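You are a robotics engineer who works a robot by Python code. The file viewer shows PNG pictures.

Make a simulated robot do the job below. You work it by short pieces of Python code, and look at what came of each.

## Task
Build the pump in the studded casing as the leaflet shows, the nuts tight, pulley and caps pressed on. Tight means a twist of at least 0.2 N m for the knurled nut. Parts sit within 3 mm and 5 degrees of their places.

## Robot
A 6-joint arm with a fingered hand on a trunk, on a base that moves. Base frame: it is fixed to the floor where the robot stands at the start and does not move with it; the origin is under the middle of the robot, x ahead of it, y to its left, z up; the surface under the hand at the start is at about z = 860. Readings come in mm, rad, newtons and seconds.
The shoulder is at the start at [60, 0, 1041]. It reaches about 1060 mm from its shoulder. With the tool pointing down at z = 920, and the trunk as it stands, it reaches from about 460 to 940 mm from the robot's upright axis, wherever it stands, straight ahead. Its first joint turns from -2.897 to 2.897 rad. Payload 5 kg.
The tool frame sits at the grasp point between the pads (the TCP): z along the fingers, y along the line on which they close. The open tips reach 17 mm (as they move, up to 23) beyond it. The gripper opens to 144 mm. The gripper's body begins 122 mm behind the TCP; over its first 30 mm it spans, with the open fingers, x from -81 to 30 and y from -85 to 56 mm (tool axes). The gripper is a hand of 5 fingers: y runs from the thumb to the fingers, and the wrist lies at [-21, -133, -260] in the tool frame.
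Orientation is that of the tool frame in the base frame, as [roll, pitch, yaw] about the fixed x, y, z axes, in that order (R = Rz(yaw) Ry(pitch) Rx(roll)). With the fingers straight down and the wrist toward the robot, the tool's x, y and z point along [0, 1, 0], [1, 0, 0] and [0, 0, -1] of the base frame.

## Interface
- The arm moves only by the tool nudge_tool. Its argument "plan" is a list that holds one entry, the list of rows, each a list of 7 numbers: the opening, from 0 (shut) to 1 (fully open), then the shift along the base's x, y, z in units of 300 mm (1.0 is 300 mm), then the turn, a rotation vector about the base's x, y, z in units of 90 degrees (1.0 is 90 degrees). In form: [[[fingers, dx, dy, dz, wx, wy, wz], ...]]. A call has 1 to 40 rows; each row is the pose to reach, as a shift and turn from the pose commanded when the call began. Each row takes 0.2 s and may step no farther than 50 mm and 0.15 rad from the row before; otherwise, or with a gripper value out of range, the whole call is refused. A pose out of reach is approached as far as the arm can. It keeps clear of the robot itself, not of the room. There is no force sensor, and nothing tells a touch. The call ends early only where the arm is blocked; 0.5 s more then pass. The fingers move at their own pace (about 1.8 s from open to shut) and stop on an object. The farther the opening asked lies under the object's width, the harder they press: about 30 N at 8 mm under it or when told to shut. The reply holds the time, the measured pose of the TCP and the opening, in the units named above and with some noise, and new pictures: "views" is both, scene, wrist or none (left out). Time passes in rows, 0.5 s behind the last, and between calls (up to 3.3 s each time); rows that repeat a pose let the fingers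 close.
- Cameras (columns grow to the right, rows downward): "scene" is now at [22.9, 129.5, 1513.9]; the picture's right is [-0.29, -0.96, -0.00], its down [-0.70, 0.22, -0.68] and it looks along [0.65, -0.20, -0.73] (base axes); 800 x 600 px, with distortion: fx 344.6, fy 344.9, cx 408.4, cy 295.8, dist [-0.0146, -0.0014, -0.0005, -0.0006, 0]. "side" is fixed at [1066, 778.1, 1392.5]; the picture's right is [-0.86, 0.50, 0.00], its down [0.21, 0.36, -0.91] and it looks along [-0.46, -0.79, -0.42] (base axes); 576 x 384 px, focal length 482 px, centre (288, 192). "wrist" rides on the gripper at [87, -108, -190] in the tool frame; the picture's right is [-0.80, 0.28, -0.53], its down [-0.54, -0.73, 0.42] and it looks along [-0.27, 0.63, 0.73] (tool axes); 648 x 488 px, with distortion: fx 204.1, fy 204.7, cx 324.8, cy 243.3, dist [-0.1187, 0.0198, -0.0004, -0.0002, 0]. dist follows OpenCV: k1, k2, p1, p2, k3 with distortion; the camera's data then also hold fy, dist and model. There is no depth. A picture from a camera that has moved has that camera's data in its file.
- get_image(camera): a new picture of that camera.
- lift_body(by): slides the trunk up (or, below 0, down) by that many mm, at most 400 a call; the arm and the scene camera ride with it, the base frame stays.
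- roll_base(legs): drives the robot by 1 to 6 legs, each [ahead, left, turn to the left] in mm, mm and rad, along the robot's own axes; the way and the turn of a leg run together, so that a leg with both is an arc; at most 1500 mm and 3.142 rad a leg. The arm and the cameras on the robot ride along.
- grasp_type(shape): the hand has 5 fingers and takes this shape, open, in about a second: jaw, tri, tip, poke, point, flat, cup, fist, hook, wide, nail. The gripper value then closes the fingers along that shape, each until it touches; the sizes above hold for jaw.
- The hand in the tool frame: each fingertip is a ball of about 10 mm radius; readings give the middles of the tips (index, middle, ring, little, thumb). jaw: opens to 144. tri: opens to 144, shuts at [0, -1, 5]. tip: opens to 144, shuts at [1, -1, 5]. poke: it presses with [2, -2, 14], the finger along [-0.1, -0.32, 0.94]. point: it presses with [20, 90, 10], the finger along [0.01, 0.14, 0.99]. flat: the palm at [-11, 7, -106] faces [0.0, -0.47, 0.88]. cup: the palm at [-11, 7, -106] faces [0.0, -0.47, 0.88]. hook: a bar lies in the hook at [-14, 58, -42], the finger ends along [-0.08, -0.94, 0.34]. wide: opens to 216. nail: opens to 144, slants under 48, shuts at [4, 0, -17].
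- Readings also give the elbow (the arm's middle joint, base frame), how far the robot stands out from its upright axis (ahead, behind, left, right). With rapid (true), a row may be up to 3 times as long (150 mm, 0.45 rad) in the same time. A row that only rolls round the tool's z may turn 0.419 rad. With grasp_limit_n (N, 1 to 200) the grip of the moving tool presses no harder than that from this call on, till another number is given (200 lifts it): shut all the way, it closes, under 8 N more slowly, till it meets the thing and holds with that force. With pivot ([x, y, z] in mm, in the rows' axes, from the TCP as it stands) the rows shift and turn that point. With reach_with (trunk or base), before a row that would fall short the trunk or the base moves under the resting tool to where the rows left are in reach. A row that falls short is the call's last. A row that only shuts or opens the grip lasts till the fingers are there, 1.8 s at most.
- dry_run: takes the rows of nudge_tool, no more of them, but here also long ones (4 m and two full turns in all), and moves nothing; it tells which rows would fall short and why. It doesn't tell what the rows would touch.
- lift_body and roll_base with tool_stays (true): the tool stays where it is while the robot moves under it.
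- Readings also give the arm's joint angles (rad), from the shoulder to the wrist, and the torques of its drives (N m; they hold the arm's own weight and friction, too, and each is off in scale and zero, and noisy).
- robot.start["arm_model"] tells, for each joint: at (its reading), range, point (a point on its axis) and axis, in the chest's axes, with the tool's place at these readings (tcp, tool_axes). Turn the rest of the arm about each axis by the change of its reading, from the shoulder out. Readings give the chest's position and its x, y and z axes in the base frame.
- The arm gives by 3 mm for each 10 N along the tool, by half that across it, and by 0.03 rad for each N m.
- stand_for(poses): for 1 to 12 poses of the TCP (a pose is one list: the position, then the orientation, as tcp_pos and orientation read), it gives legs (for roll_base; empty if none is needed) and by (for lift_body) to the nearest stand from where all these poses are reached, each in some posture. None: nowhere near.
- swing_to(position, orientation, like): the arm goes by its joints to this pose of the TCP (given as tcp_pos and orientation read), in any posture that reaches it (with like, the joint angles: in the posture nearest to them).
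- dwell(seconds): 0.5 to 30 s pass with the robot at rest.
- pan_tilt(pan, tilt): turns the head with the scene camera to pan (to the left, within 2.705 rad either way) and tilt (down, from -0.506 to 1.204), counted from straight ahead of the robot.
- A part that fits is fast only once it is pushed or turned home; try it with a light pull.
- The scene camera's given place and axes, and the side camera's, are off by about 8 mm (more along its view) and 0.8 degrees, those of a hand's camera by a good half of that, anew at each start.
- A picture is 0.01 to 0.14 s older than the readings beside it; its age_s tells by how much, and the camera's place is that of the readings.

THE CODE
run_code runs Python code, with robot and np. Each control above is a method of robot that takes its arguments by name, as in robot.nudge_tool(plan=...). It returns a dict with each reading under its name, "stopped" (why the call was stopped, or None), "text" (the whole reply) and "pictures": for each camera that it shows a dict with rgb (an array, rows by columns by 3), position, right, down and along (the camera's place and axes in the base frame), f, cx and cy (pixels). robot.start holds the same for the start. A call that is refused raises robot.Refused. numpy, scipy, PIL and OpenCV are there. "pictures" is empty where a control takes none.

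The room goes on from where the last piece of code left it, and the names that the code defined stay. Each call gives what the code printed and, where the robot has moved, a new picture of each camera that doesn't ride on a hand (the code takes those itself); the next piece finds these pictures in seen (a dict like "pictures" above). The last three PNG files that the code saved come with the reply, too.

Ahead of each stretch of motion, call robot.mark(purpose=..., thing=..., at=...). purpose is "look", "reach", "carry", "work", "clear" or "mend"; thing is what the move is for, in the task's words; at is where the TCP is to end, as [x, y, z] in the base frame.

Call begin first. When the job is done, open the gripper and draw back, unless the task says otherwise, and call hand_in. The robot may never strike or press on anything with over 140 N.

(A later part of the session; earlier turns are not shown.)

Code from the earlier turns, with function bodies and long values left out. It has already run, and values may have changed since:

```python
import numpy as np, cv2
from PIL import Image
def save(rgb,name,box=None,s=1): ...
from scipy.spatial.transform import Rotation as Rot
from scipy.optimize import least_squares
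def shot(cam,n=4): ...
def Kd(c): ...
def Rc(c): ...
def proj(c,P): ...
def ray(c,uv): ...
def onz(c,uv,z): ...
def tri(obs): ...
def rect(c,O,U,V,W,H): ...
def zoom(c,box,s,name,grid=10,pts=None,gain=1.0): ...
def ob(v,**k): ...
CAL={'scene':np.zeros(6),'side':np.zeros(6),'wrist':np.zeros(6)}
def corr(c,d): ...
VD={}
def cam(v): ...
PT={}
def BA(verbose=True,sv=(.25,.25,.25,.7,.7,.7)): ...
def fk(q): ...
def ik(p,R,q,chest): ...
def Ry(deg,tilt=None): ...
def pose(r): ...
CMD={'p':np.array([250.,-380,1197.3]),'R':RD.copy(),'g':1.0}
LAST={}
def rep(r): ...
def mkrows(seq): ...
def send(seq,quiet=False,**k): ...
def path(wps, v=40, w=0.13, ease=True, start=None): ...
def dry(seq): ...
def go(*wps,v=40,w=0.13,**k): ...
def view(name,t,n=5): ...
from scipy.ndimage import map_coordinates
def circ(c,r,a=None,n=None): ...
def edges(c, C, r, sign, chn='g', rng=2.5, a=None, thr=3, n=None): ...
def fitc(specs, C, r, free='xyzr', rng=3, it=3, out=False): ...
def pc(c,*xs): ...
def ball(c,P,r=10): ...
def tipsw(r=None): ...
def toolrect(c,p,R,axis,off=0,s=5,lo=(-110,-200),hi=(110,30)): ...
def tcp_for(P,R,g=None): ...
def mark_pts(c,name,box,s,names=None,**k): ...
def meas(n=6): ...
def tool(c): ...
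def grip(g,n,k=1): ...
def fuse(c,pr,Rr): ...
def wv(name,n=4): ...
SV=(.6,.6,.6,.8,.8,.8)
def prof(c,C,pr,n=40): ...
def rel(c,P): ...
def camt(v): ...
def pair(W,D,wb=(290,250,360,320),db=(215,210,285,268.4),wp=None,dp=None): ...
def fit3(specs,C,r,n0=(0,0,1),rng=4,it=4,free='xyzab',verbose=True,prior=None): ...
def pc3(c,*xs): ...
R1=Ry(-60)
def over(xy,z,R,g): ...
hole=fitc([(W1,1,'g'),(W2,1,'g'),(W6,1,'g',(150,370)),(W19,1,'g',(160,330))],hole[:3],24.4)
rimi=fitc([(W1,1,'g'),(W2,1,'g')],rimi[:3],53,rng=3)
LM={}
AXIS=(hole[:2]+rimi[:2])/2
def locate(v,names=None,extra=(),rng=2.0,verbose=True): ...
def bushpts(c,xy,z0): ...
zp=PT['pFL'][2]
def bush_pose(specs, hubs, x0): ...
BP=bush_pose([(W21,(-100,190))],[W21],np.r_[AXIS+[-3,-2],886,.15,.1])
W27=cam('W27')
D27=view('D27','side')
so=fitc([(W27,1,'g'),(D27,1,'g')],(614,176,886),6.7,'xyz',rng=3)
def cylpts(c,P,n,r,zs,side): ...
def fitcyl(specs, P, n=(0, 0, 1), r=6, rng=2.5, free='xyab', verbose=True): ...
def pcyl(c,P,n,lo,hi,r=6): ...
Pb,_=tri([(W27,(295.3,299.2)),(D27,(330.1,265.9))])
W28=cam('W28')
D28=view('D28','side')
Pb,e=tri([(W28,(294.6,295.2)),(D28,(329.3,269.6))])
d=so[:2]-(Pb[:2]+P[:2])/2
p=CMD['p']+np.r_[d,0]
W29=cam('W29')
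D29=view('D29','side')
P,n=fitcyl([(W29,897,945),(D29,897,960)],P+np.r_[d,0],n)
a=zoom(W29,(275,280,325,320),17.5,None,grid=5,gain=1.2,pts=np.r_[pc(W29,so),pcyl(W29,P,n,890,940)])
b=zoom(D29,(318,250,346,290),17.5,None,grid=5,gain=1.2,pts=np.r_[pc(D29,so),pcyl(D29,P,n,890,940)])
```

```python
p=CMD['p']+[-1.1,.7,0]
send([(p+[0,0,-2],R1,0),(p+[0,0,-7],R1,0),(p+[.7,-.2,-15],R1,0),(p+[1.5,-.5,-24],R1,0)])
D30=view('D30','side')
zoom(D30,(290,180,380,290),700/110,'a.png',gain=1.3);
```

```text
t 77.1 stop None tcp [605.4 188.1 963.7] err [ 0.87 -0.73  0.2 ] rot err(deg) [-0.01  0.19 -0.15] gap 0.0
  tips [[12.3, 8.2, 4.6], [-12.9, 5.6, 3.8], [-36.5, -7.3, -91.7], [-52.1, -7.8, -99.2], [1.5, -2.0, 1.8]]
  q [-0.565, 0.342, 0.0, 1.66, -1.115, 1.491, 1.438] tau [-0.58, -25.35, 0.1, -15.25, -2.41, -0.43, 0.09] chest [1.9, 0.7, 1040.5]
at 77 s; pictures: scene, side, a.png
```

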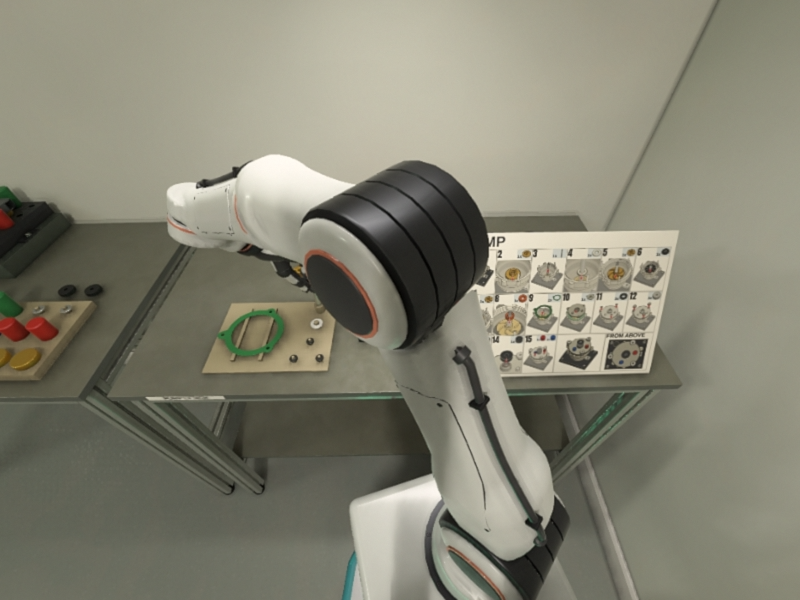

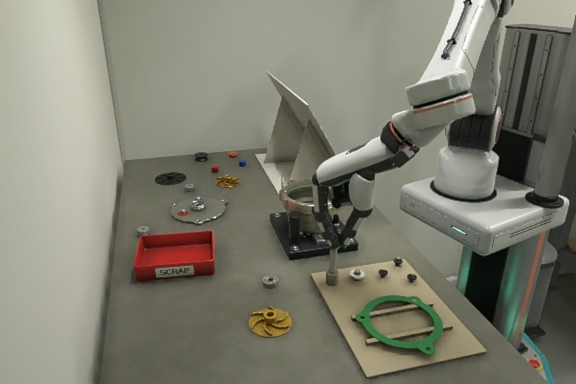

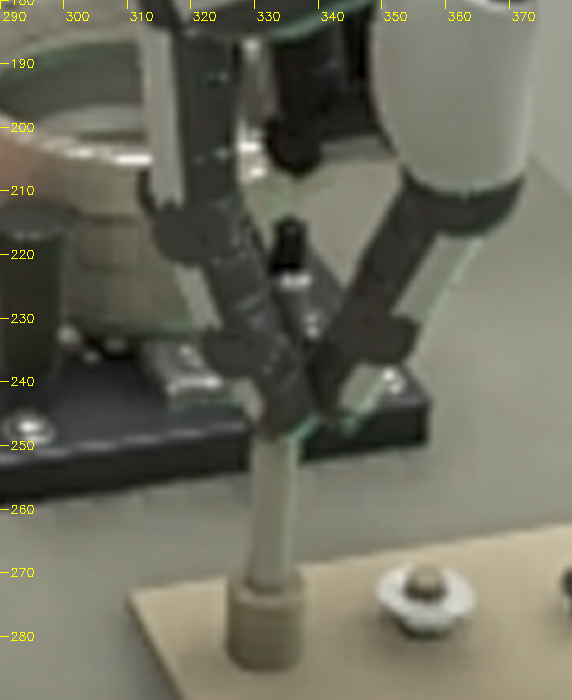

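```python
p=CMD['p'].copy();R2=Ry(22)
seq=[(p+[0,0,-2.5],R1,.03),(p+[0,0,-5.5],R1,.07),(p+[0,0,-8.5],R1,.12),(p+[0,0,-10.5],R1,.19),(p+[2,-3,-10],R1,.27)]
send(seq,quiet=True,grasp_limit_n=25)
D31=view('D31','side');zoom(D31,(290,180,380,290),700/110,'b.png',gain=1.3);print(LAST['fingertips'])
```

```text
[[10.6, 35.1, 6.5], [-11.4, 36.8, 6.6], [-35.1, -9.7, -78.1], [-51.4, -11.3, -88.3], [-0.7, -31.6, 3.7]]
at 79 s; pictures: scene, side, b.png
```

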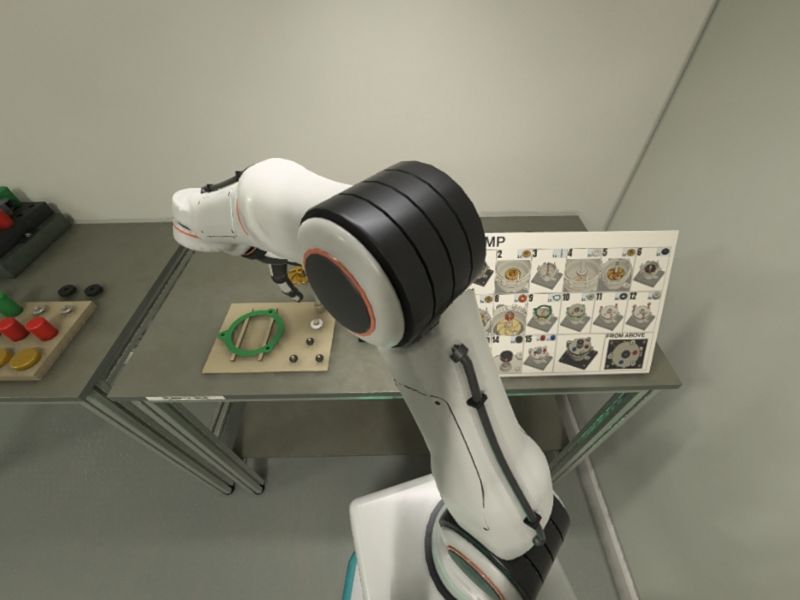

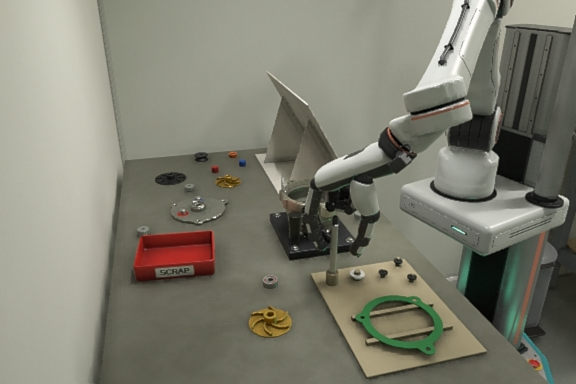

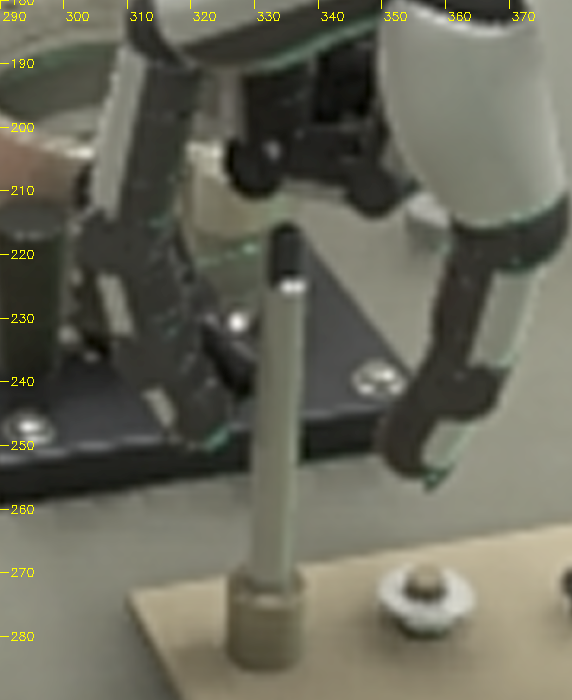

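```python
robot.mark(purpose='reach',thing='shaft',at=[613,176,974])
go((np.r_[612,179,985],Ry(-50),.3),(np.r_[613,177,1012],R2,.45),quiet=True)
robot.grasp_type(shape='tip');CMD['g']=1.0
go((np.r_[613,176.5,1005],R2,.4),(np.r_[613,176.5,992],R2,.22),v=15)
wv('W32');W32=cam('W32');D32=view('D32','side');S32=view('S32','scene')
P,n=fitcyl([(W32,895,940),(D32,895,965),(S32,895,950)],np.r_[613,176,888])
Pg=P+n*(969-888);print(Pg,rel(W32,Pg))
a=zoom(W32,(260,240,370,340),7,None,gain=1.4,pts=pcyl(W32,P,n,890,1000));b=zoom(D32,(290,190,370,290),7,None,gain=1.2,pts=pcyl(D32,P,n,890,1000));c=zoom(S32,(290,250,340,320),10,None,gain=1.2,pts=pcyl(S32,P,n,890,1000))
Image.fromarray(np.hstack([a,b,c])).save('a.png')
```

```text
t 87.0 stop None tcp [613.  177.  994.5] err [0.  0.5 2.5] rot err(deg) [ 0.07 -0.01  0.07] gap 39.8
  tips [[1.4, 22.4, 4.1], [-11.9, -5.3, -67.6], [-35.2, -10.6, -79.4], [-52.3, -12.1, -88.7], [-0.5, -28.8, 3.1]]
  q [-0.236, 0.061, 0.0, 1.946, 0.044, 0.581, -0.435] tau [-0.31, -20.09, -0.16, -17.15, 0.39, -1.95, 0.07] chest [1.7, 0.3, 1040.5]
W32 tool [613.33 176.75 993.81] err [0.33 0.25 1.81] rot [ 0.12 -0.01  0.05] cam-reading [ 0.66 -0.5  -1.37]
axis at 888 [613.42 176.28] tilt [0.7  0.35] r 6.0 [23, 27, 45, 46, 32, 5] res 0.19
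[614.4  176.78 969.  ] [-0.42  0.97 24.81]
at 87 s; pictures: scene, side, a.png
```

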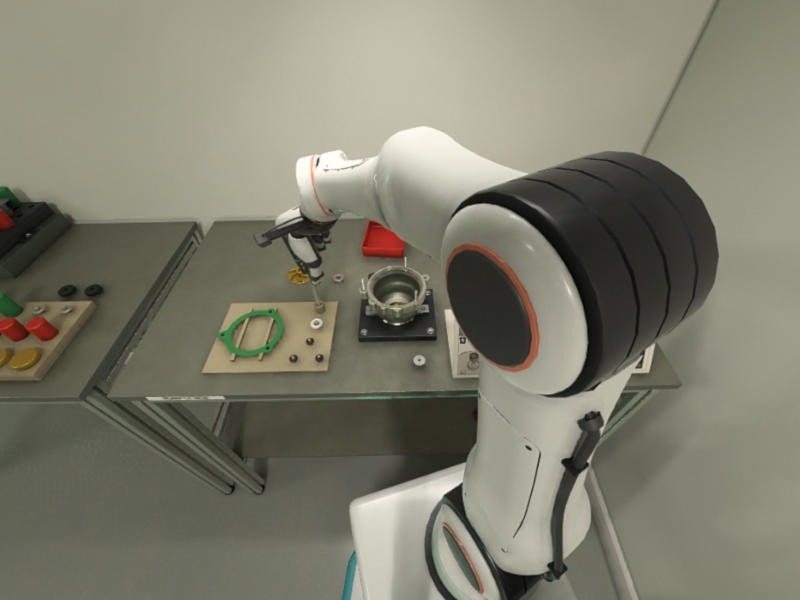

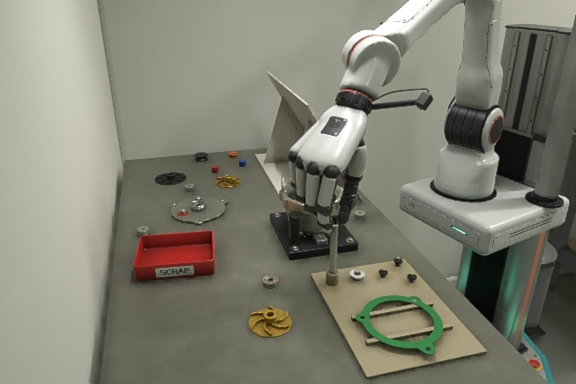

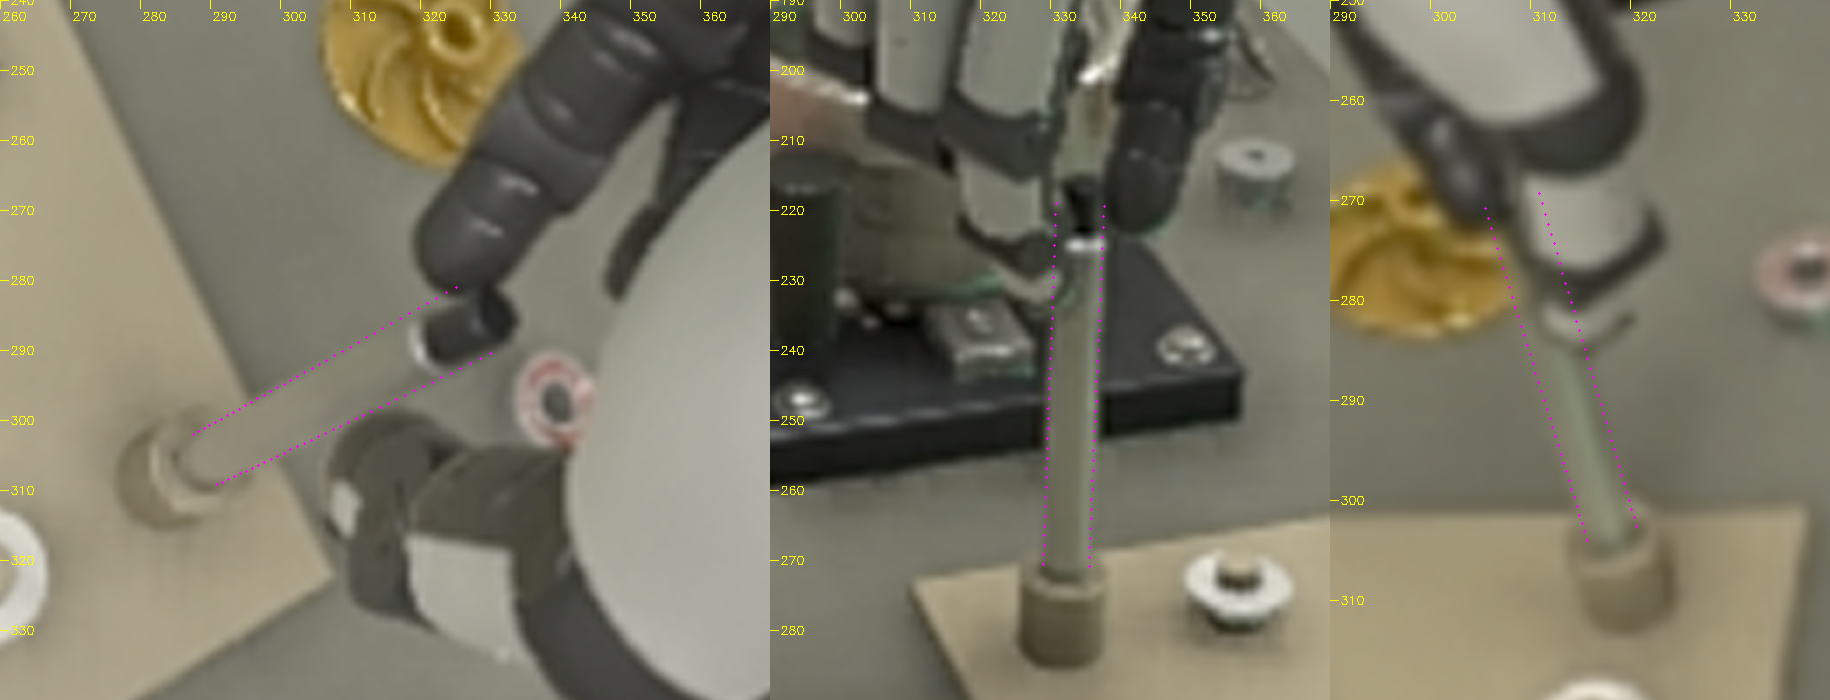

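```python
p0=CMD['p']+R2@np.array([-1.1,1.3,0]);p0[2]=973
go((p0,R2,.17),v=10,quiet=True)
grip(0,18,2)
robot.mark(purpose='carry',thing='shaft',at=[535,-10,1010])
send([(p0+[0,0,4],R2,0),(p0+[0,0,10],R2,0),(p0+[0,0,15],R2,0)])
wv('W33');W33=cam('W33');D33=view('D33','side');S33=view('S33','scene')
P,n=fitcyl([(W33,895,950),(D33,895,965),(S33,895,950)],np.r_[613,176,888])
print(rel(W33,P+n*(983-888)))
a=zoom(W33,(260,240,370,340),7,None,gain=1.4,pts=pcyl(W33,P,n,890,1010));b=zoom(D33,(290,190,370,290),7,None,gain=1.2,pts=pcyl(D33,P,n,890,1010))
Image.fromarray(np.hstack([a,b])).save('b.png')
```

```text
t 90.1 stop None tcp [615.8 176.1 971.8] err [ 1.18  0.13 -1.2 ] rot err(deg) [ 0.11 -0.12  0.07] gap 6.5
  tips [[1.9, 14.0, 5.6], [-12.2, -5.0, -77.9], [-34.9, -9.0, -87.9], [-51.1, -9.3, -95.9], [0.0, -13.2, 4.3]]
  q [-0.234, 0.086, 0.0, 1.97, 0.08, 0.524, -0.445] tau [-0.14, -21.37, -0.13, -17.36, 0.5, -2.0, 0.06] chest [1.8, 0.3, 1040.4]
t 91.1 stop None tcp [614.7 175.4 988.3] err [ 0.08 -0.57  0.3 ] rot err(deg) [ 0.11 -0.12  0.07] gap 6.5
  tips [[1.9, 14.0, 5.6], [-12.1, -3.0, -82.9], [-34.7, -7.3, -93.3], [-51.1, -7.3, -100.3], [0.0, -13.2, 4.3]]
  q [-0.234, 0.068, 0.0, 1.95, 0.052, 0.567, -0.438] tau [-0.75, -20.77, -0.34, -17.65, 0.44, -1.92, 0.05] chest [1.7, 0.3, 1040.4]
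W33 tool [614.69 175.17 988.53] err [ 0.07 -0.8   0.53] rot [ 0.08 -0.1   0.05] cam-reading [-0.03 -0.46  0.45]
axis at 888 [615.29 179.09] tilt [-0.89 -2.45] r 6.0 [19, 19, 45, 45, 37, 23] res 0.21
[ 0.19 -0.87  5.52]
at 91 s; pictures: scene, side, b.png
```

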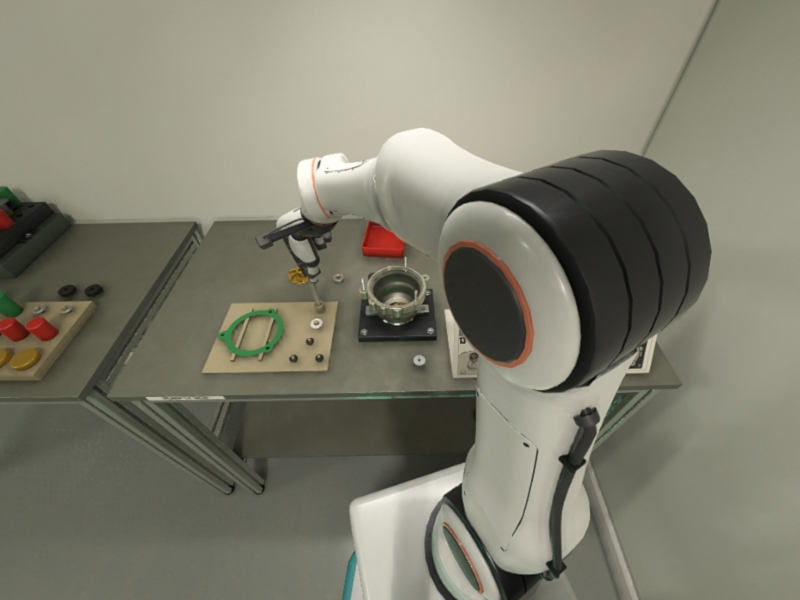

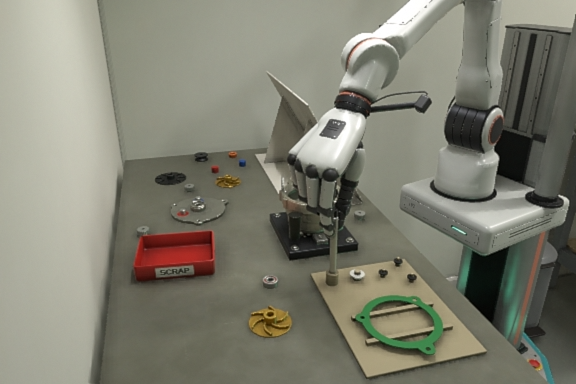

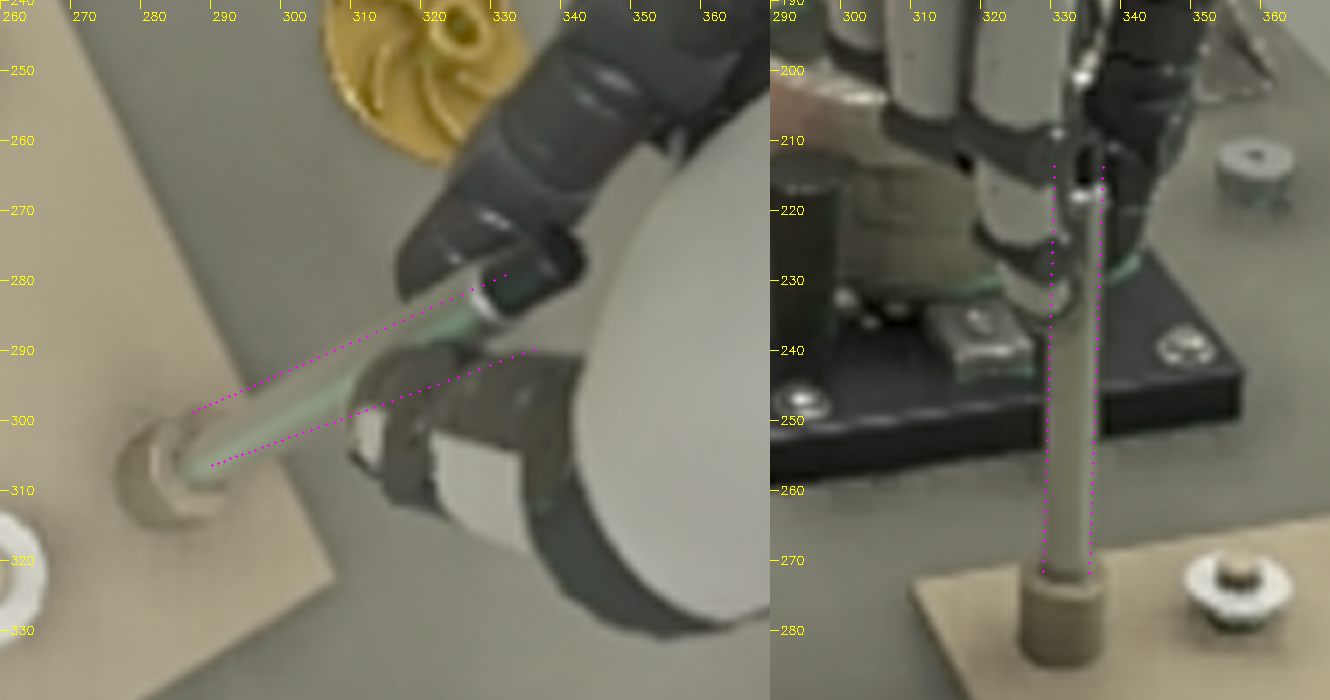

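```python
u=np.array([-0.66,-0.75]);u/=np.linalg.norm(u)
T0=AXIS+u*22
robot.mark(purpose='carry',thing='shaft',at=[T0[0],T0[1],1030])
p=CMD['p']
go((p+[0,0,30],None,None),(p+[-8,-20,115],None,None),(np.r_[565,75,1122],None,None),(np.r_[T0+[5,12],1105],None,None),(np.r_[T0,1070],None,None),(np.r_[T0,1035],None,None),v=32)
wv('W34');W34=locate('W34');D34=view('D34','side');S34=view('S34','scene')
a=zoom(W34,(240,250,360,350),7,None,gain=1.6,pts=pc3(W34,(BP[0],23.6,BP[1]),(BP[0]+13.3*BP[1],6.6,BP[1])));b=zoom(D34,(280,130,360,230),7,None,gain=1.2);c=zoom(S34,(370,250,430,320),10,None,gain=1.2)
Image.fromarray(np.hstack([a,b,c])).save('a.png')
```

```text
t 94.9 stop None tcp [ 528.3  -17.5 1035.4] err [-0.14  0.56  0.4 ] rot err(deg) [ 0.11 -0.12  0.07] gap 6.5
  tips [[1.9, 14.0, 5.6], [-12.0, -2.8, -84.3], [-36.1, -5.4, -94.0], [-53.4, -6.8, -100.2], [0.0, -13.2, 4.3]]
  q [0.248, -0.216, 0.0, 2.122, 0.309, 0.89, -1.173] tau [-0.61, -13.39, -0.09, -17.79, 1.52, -0.77, 0.07] chest [0.7, -0.3, 1041.7]
W34 tool [ 527.67  -17.47 1035.64] err [-0.77  0.59  0.64] rot [ 0.14 -0.08  0.07] cam-reading [-1.25  0.07  0.47]
W34 located by 3 d [ 1.03 -0.07 -0.13 -0.02  0.11  3.9 ] res 0.12 tool [ 528.19  -18.07 1036.3 ] err [-0.25 -0.01  1.3 ]
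at 95 s; pictures: scene, side, a.png
```

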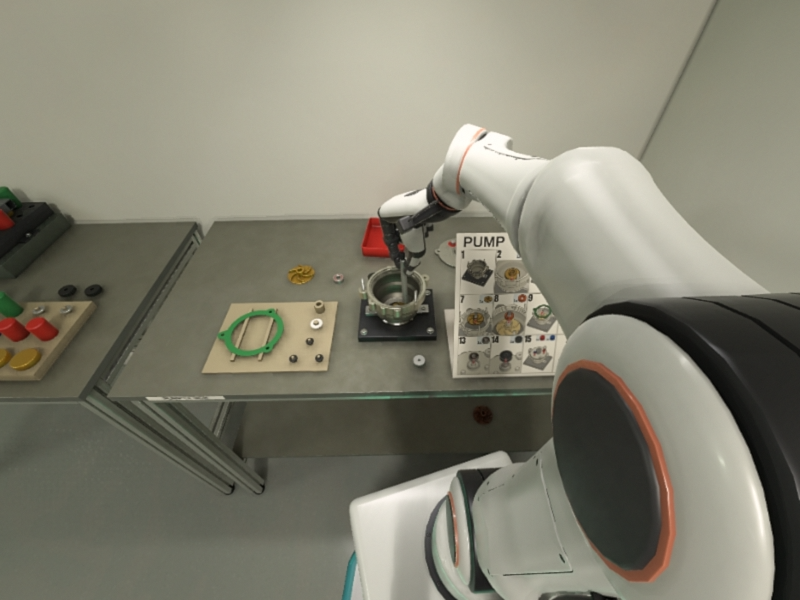

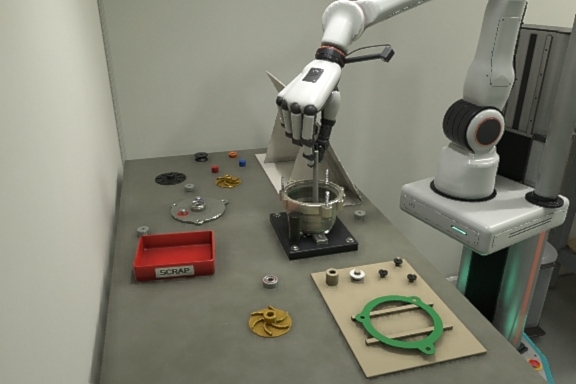

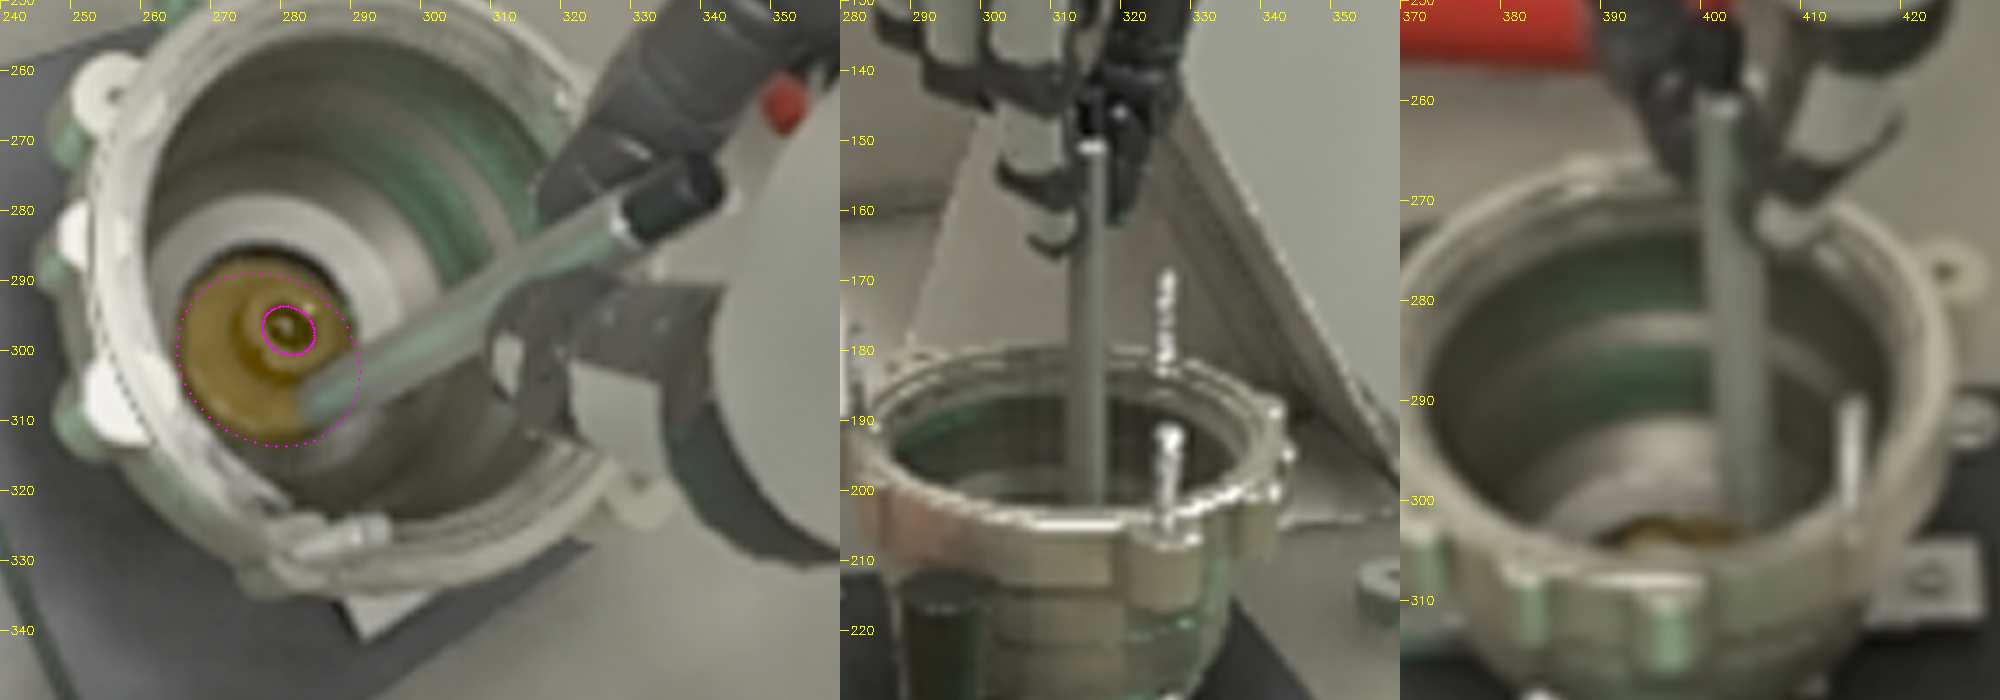

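```python
W34=cam('W34')
mark_pts(W34,'w.png',(120,150,380,400),6,gain=1.4);
zoom(W34,(255,275,315,325),16,'c.png',grid=5,gain=1.9,pts=np.r_[pc(W34,hole),bushpts(W34,AXIS,zp)]);
```

```text
at 95 s; pictures: w.png, c.png
```

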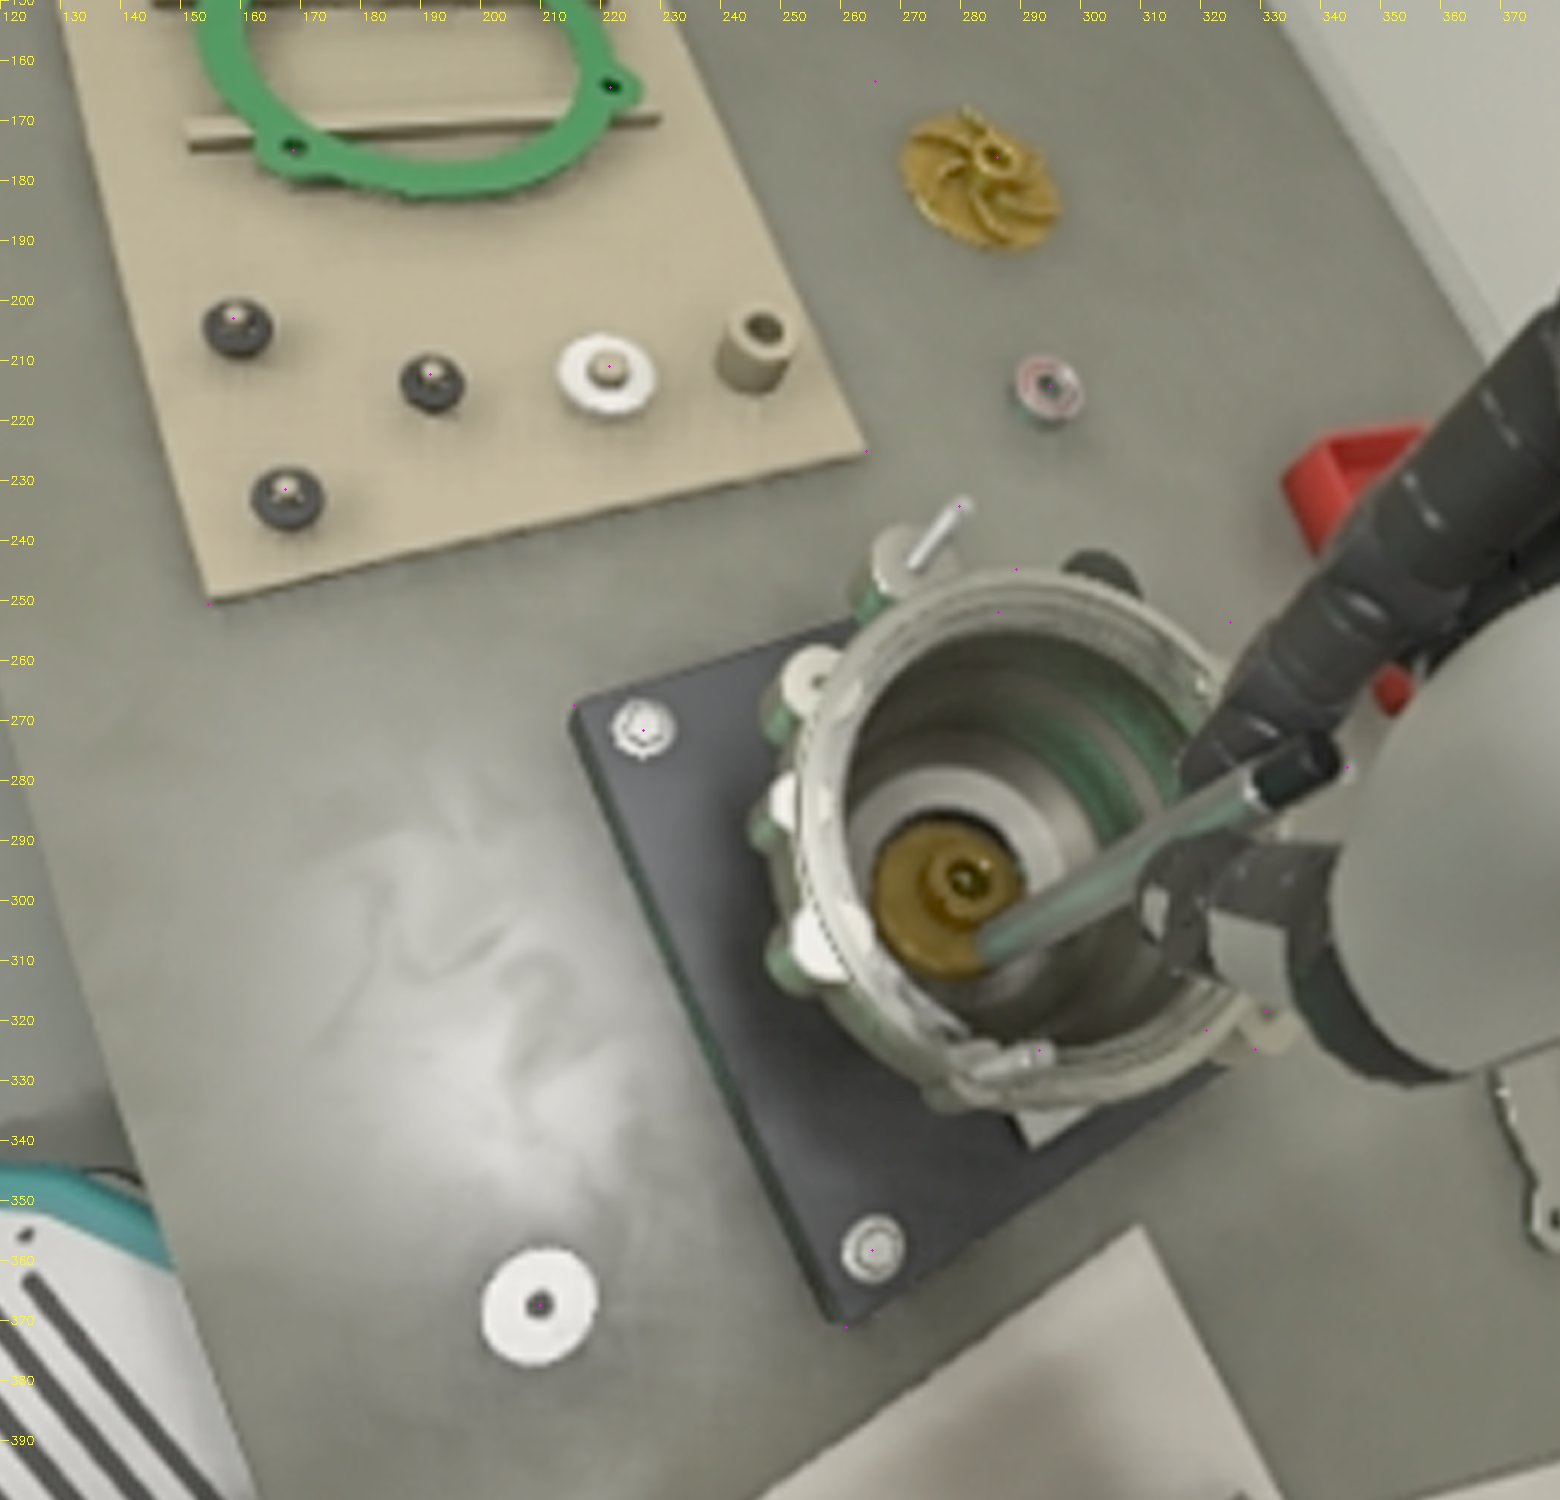

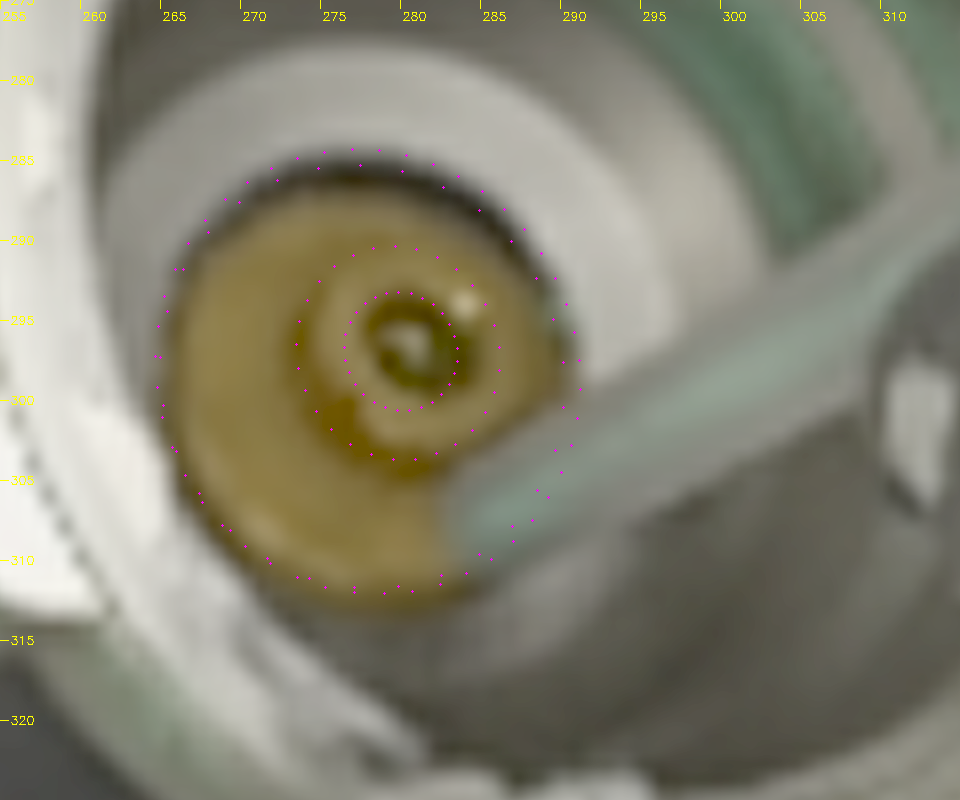

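```python
ob('W34',g2=(221.8,164.2),g3=(168.9,174.4),p1=(158.9,202.5),p2=(191.8,212),p3=(167.7,230.9),wpeg=(221.4,210.9),bear=(294.9,214),imp1=(286.2,175.6),st1=(280.3,233.8),st3=(293.3,324.9),nut1=(209.9,367.4),scFL=(227.4,271.1),scFR=(265.8,358.2),lug2=(331.4,318.6),bFR=(154.9,250),bBR=(264.6,225.3))
BA(False,SV);print(CAL['wrist'],VD['W34'])
def refit_LM():
    global hole,rimi,AXIS,zp
    W1,W2,W3,W6,W7,W19,W34=[cam(v) for v in ['W1','W2','W3','W6','W7','W19','W34']]
    hole=fitc([(W1,1,'g'),(W2,1,'g'),(W6,1,'g',(150,370)),(W19,1,'g',(160,330)),(W34,1,'g',(-20,70))],hole[:3],24.4)
    rimi=fitc([(W1,1,'g'),(W2,1,'g')],rimi[:3],53,rng=2)
    LM['wFL']=(fitc([(c,-1,'g') for c in (W1,W2,W6,W19,W34)],LM['wFL'][0][:3],7.8,rng=2),-1,'g')
    LM['wFR']=(fitc([(c,-1,'g') for c in (W1,W34,cam('S0'))],PT['scFR']-[0,0,.5],7.8,rng=2),-1,'g')
    LM['wBL']=(fitc([(c,-1,'g') for c in (W2,W3,W6,W7,W19)],LM['wBL'][0][:3],7.9,rng=2),-1,'g')
    LM['nut1']=(fitc([(c,-1,'g') for c in (cam('W0'),W1,W6,W19,W34,cam('S0'))],PT['nut1'],12.7,rng=2),-1,'g')
    LM['bear']=(fitc([(c,1,'g') for c in (W2,W3,W7,W34)],PT['bear'],6.6,rng=2),1,'g')
    AXIS=(hole[:2]+rimi[:2])/2;zp=PT['pFL'][2];print(AXIS,zp)
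refit_LM()
W21=locate('W21');W22=locate('W22');W34=camt('W34')
print(tri([(W21,(300.7,298.3)),(W22,(293.4,307.7)),(W34,(281.2,296.6))]))
BP=bush_pose([(W21,(-100,190)),(W22,(0,360)),(W34,(-50,215))],[W21,W22,W34],np.r_[AXIS+[-2,-2],885,.12,.1])
BP2=bush_pose([(W34,(-50,215))],[W34],np.r_[AXIS+[-2,-2],885,.12,.1])
f=lambda c:np.r_[pc3(c,(BP[0],23.6,BP[1]),(BP[0]+13.3*BP[1],6.6,BP[1]))]
Image.fromarray(np.hstack([zoom(W34,(255,275,305,325),14,None,grid=5,gain=1.9,pts=f(W34)),zoom(W21,(273,275,323,325),14,None,grid=5,gain=1.9,pts=f(W21))])).save('b.png')
P,n=fitcyl([(W34,930,1010),(cam('D34'),950,1010),(cam('S34'),945,1000)],np.r_[T0,930],rng=2)
print(tri([(W34,(285.5,307)),(cam('D34'),proj(cam('D34'),P))]))
```

```text
[-1.19 -0.6  -2.03  1.86 -1.51  3.83] [ 0.14  0.    0.13 -0.18  0.38  0.62]
circle [542.89  -1.61 885.9   24.41] n [90, 90, 54, 35, 23] res 0.1
circle [542.54  -1.76 958.33  53.27] n [90, 87] res 0.11
circle [505.45  87.79 879.3    7.86] n [90, 90, 90, 90, 88] res 0.1
circle [464.22 -58.74 878.84   8.01] n [90, 90, 81] res 0.13
circle [621.25  55.43 879.54   7.95] n [90, 90, 90, 90, 90] res 0.1
circle [400.2  -10.64 873.24  12.69] n [90, 90, 90, 90, 90, 90] res 0.1
circle [711.12 115.49 870.9    6.67] n [90, 90, 90, 90] res 0.11
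[542.72  -1.69] 878.0223054652372
W21 located by 4 d [ 0.53 -0.42 -1.05  0.03  0.1   0.87] res 0.1 tool [540.13  -4.77 956.96] err [0.2  0.73 0.96]
W22 located by 4 d [ 0.17  0.05 -0.32 -0.23  0.61  0.87] res 0.1 tool [ 553.24   21.26 1043.39] err [1.24 1.26 1.39]
(array([541.74,  -2.39, 900.97]), [array([0.1, 0.1]), array([-0.1,  0.1]), array([0.2, 0. ])])
centre [539.45  -4.99 888.12] off [-3.26 -3.3 ] tilt [10.42 11.25] top [541.81  -2.44 900.96] res 0.1992585124718948
centre [540.51  -4.38 886.04] off [-2.21 -2.69] tilt [9.82 8.03] top [542.76  -2.55 899.02] res 0.1819172467286674
axis at 930.0 [523.67 -17.15] tilt [2.03 1.21] r 6.0 [51, 49, 35, 36, 33, 33] res 0.1
(array([523.39, -16.5 , 929.89]), [array([0.4, 0. ]), array([0.3, 0.1])])
at 95 s; pictures: b.png
```

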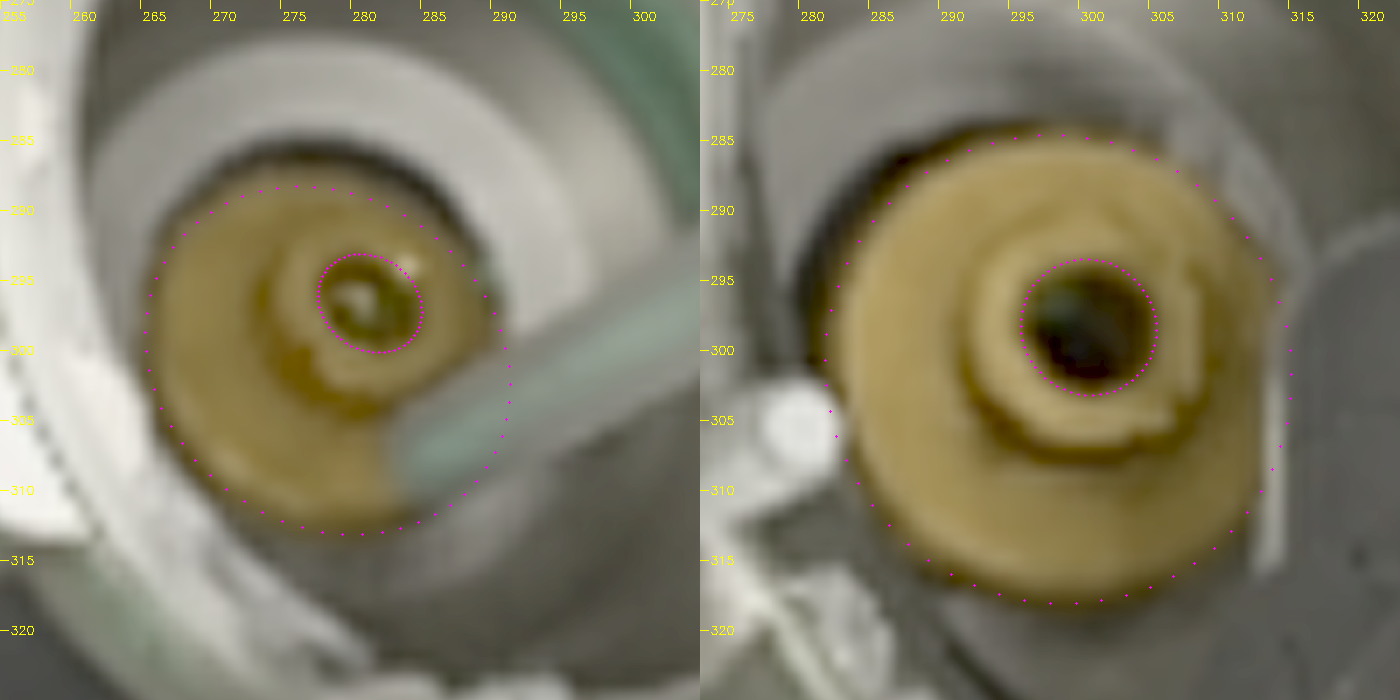

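```python
def shaft_in_cmd(P,n):
    # the shaft's end and axis in the commanded tool frame
    return CMD['R'].T@(P-CMD['p']),CMD['R'].T@(n/np.linalg.norm(n))
def align(n):
    n=n/np.linalg.norm(n);v=np.cross(n,[0,0,1.]);s=np.linalg.norm(v)
    return Rot.from_rotvec(v/s*np.arcsin(s)).as_matrix() if s>1e-9 else np.eye(3)
gs,ns=shaft_in_cmd(np.r_[P[:2],929.8],n)
R3=align(n)@CMD['R'];u=np.array([-.7,-.71])
def at(Pw,R,g): return np.array(Pw,float)-R@g
robot.mark(purpose='mend',thing='brass bush',at=list(at(np.r_[AXIS+u*14,899],R3,gs)))
seq=path([(at(np.r_[AXIS+u*22.5,910],R3,gs),R3,None),(at(np.r_[AXIS+u*22.5,898.7],R3,gs),R3,None)],v=10)
seq+=[(at(np.r_[AXIS+u*r,898.7],R3,gs),R3,0) for r in (21,19,17,15,13.5)]
send(seq)
wv('W35');W35=locate('W35');D35=view('D35','side');S35=view('S35','scene')
P,n=fitcyl([(W35,905,980),(D35,950,985),(S35,935,975)],np.r_[AXIS+u*14,899],rng=3)
Image.fromarray(np.hstack([zoom(W35,(255,265,325,325),12,None,grid=5,gain=1.9),zoom(W35,(255,265,325,325),12,None,grid=5,gain=1.9,pts=np.r_[bushpts(W35,AXIS,zp),pcyl(W35,P,n,899,990)])])).save('a.png')
```

```text
t 97.4 stop None tcp [ 533.6  -14.3 1004.7] err [-0.71  0.1   0.74] rot err(deg) [0.07 0.09 0.06] gap 6.6
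  tips [[1.9, 14.0, 5.6], [-12.0, -2.8, -84.3], [-36.1, -5.4, -94.0], [-53.4, -6.8, -100.2], [1.5, -12.4, 3.6]]
  q [0.255, -0.188, 0.0, 2.19, 0.459, 0.782, -1.269] tau [-0.89, -13.73, -0.23, -17.86, 1.72, -0.61, 0.0] chest [0.7, -0.3, 1041.7]
W35 tool [ 534.04  -14.54 1004.85] err [-0.27 -0.14  0.89] rot [0.05 0.04 0.05] cam-reading [ 0.89 -0.48  0.3 ]
W35 located by 4 d [ 0.54 -0.09  0.87 -0.12  0.06  4.3 ] res 0.11 tool [ 534.99  -14.81 1004.57] err [ 0.68 -0.41  0.61]
axis at 899.0 [532.3  -10.25] tilt [ 1.38 -0.61] r 6.0 [49, 36, 22, 24, 25, 16] res 0.1
at 97 s; pictures: scene, side, a.png
```

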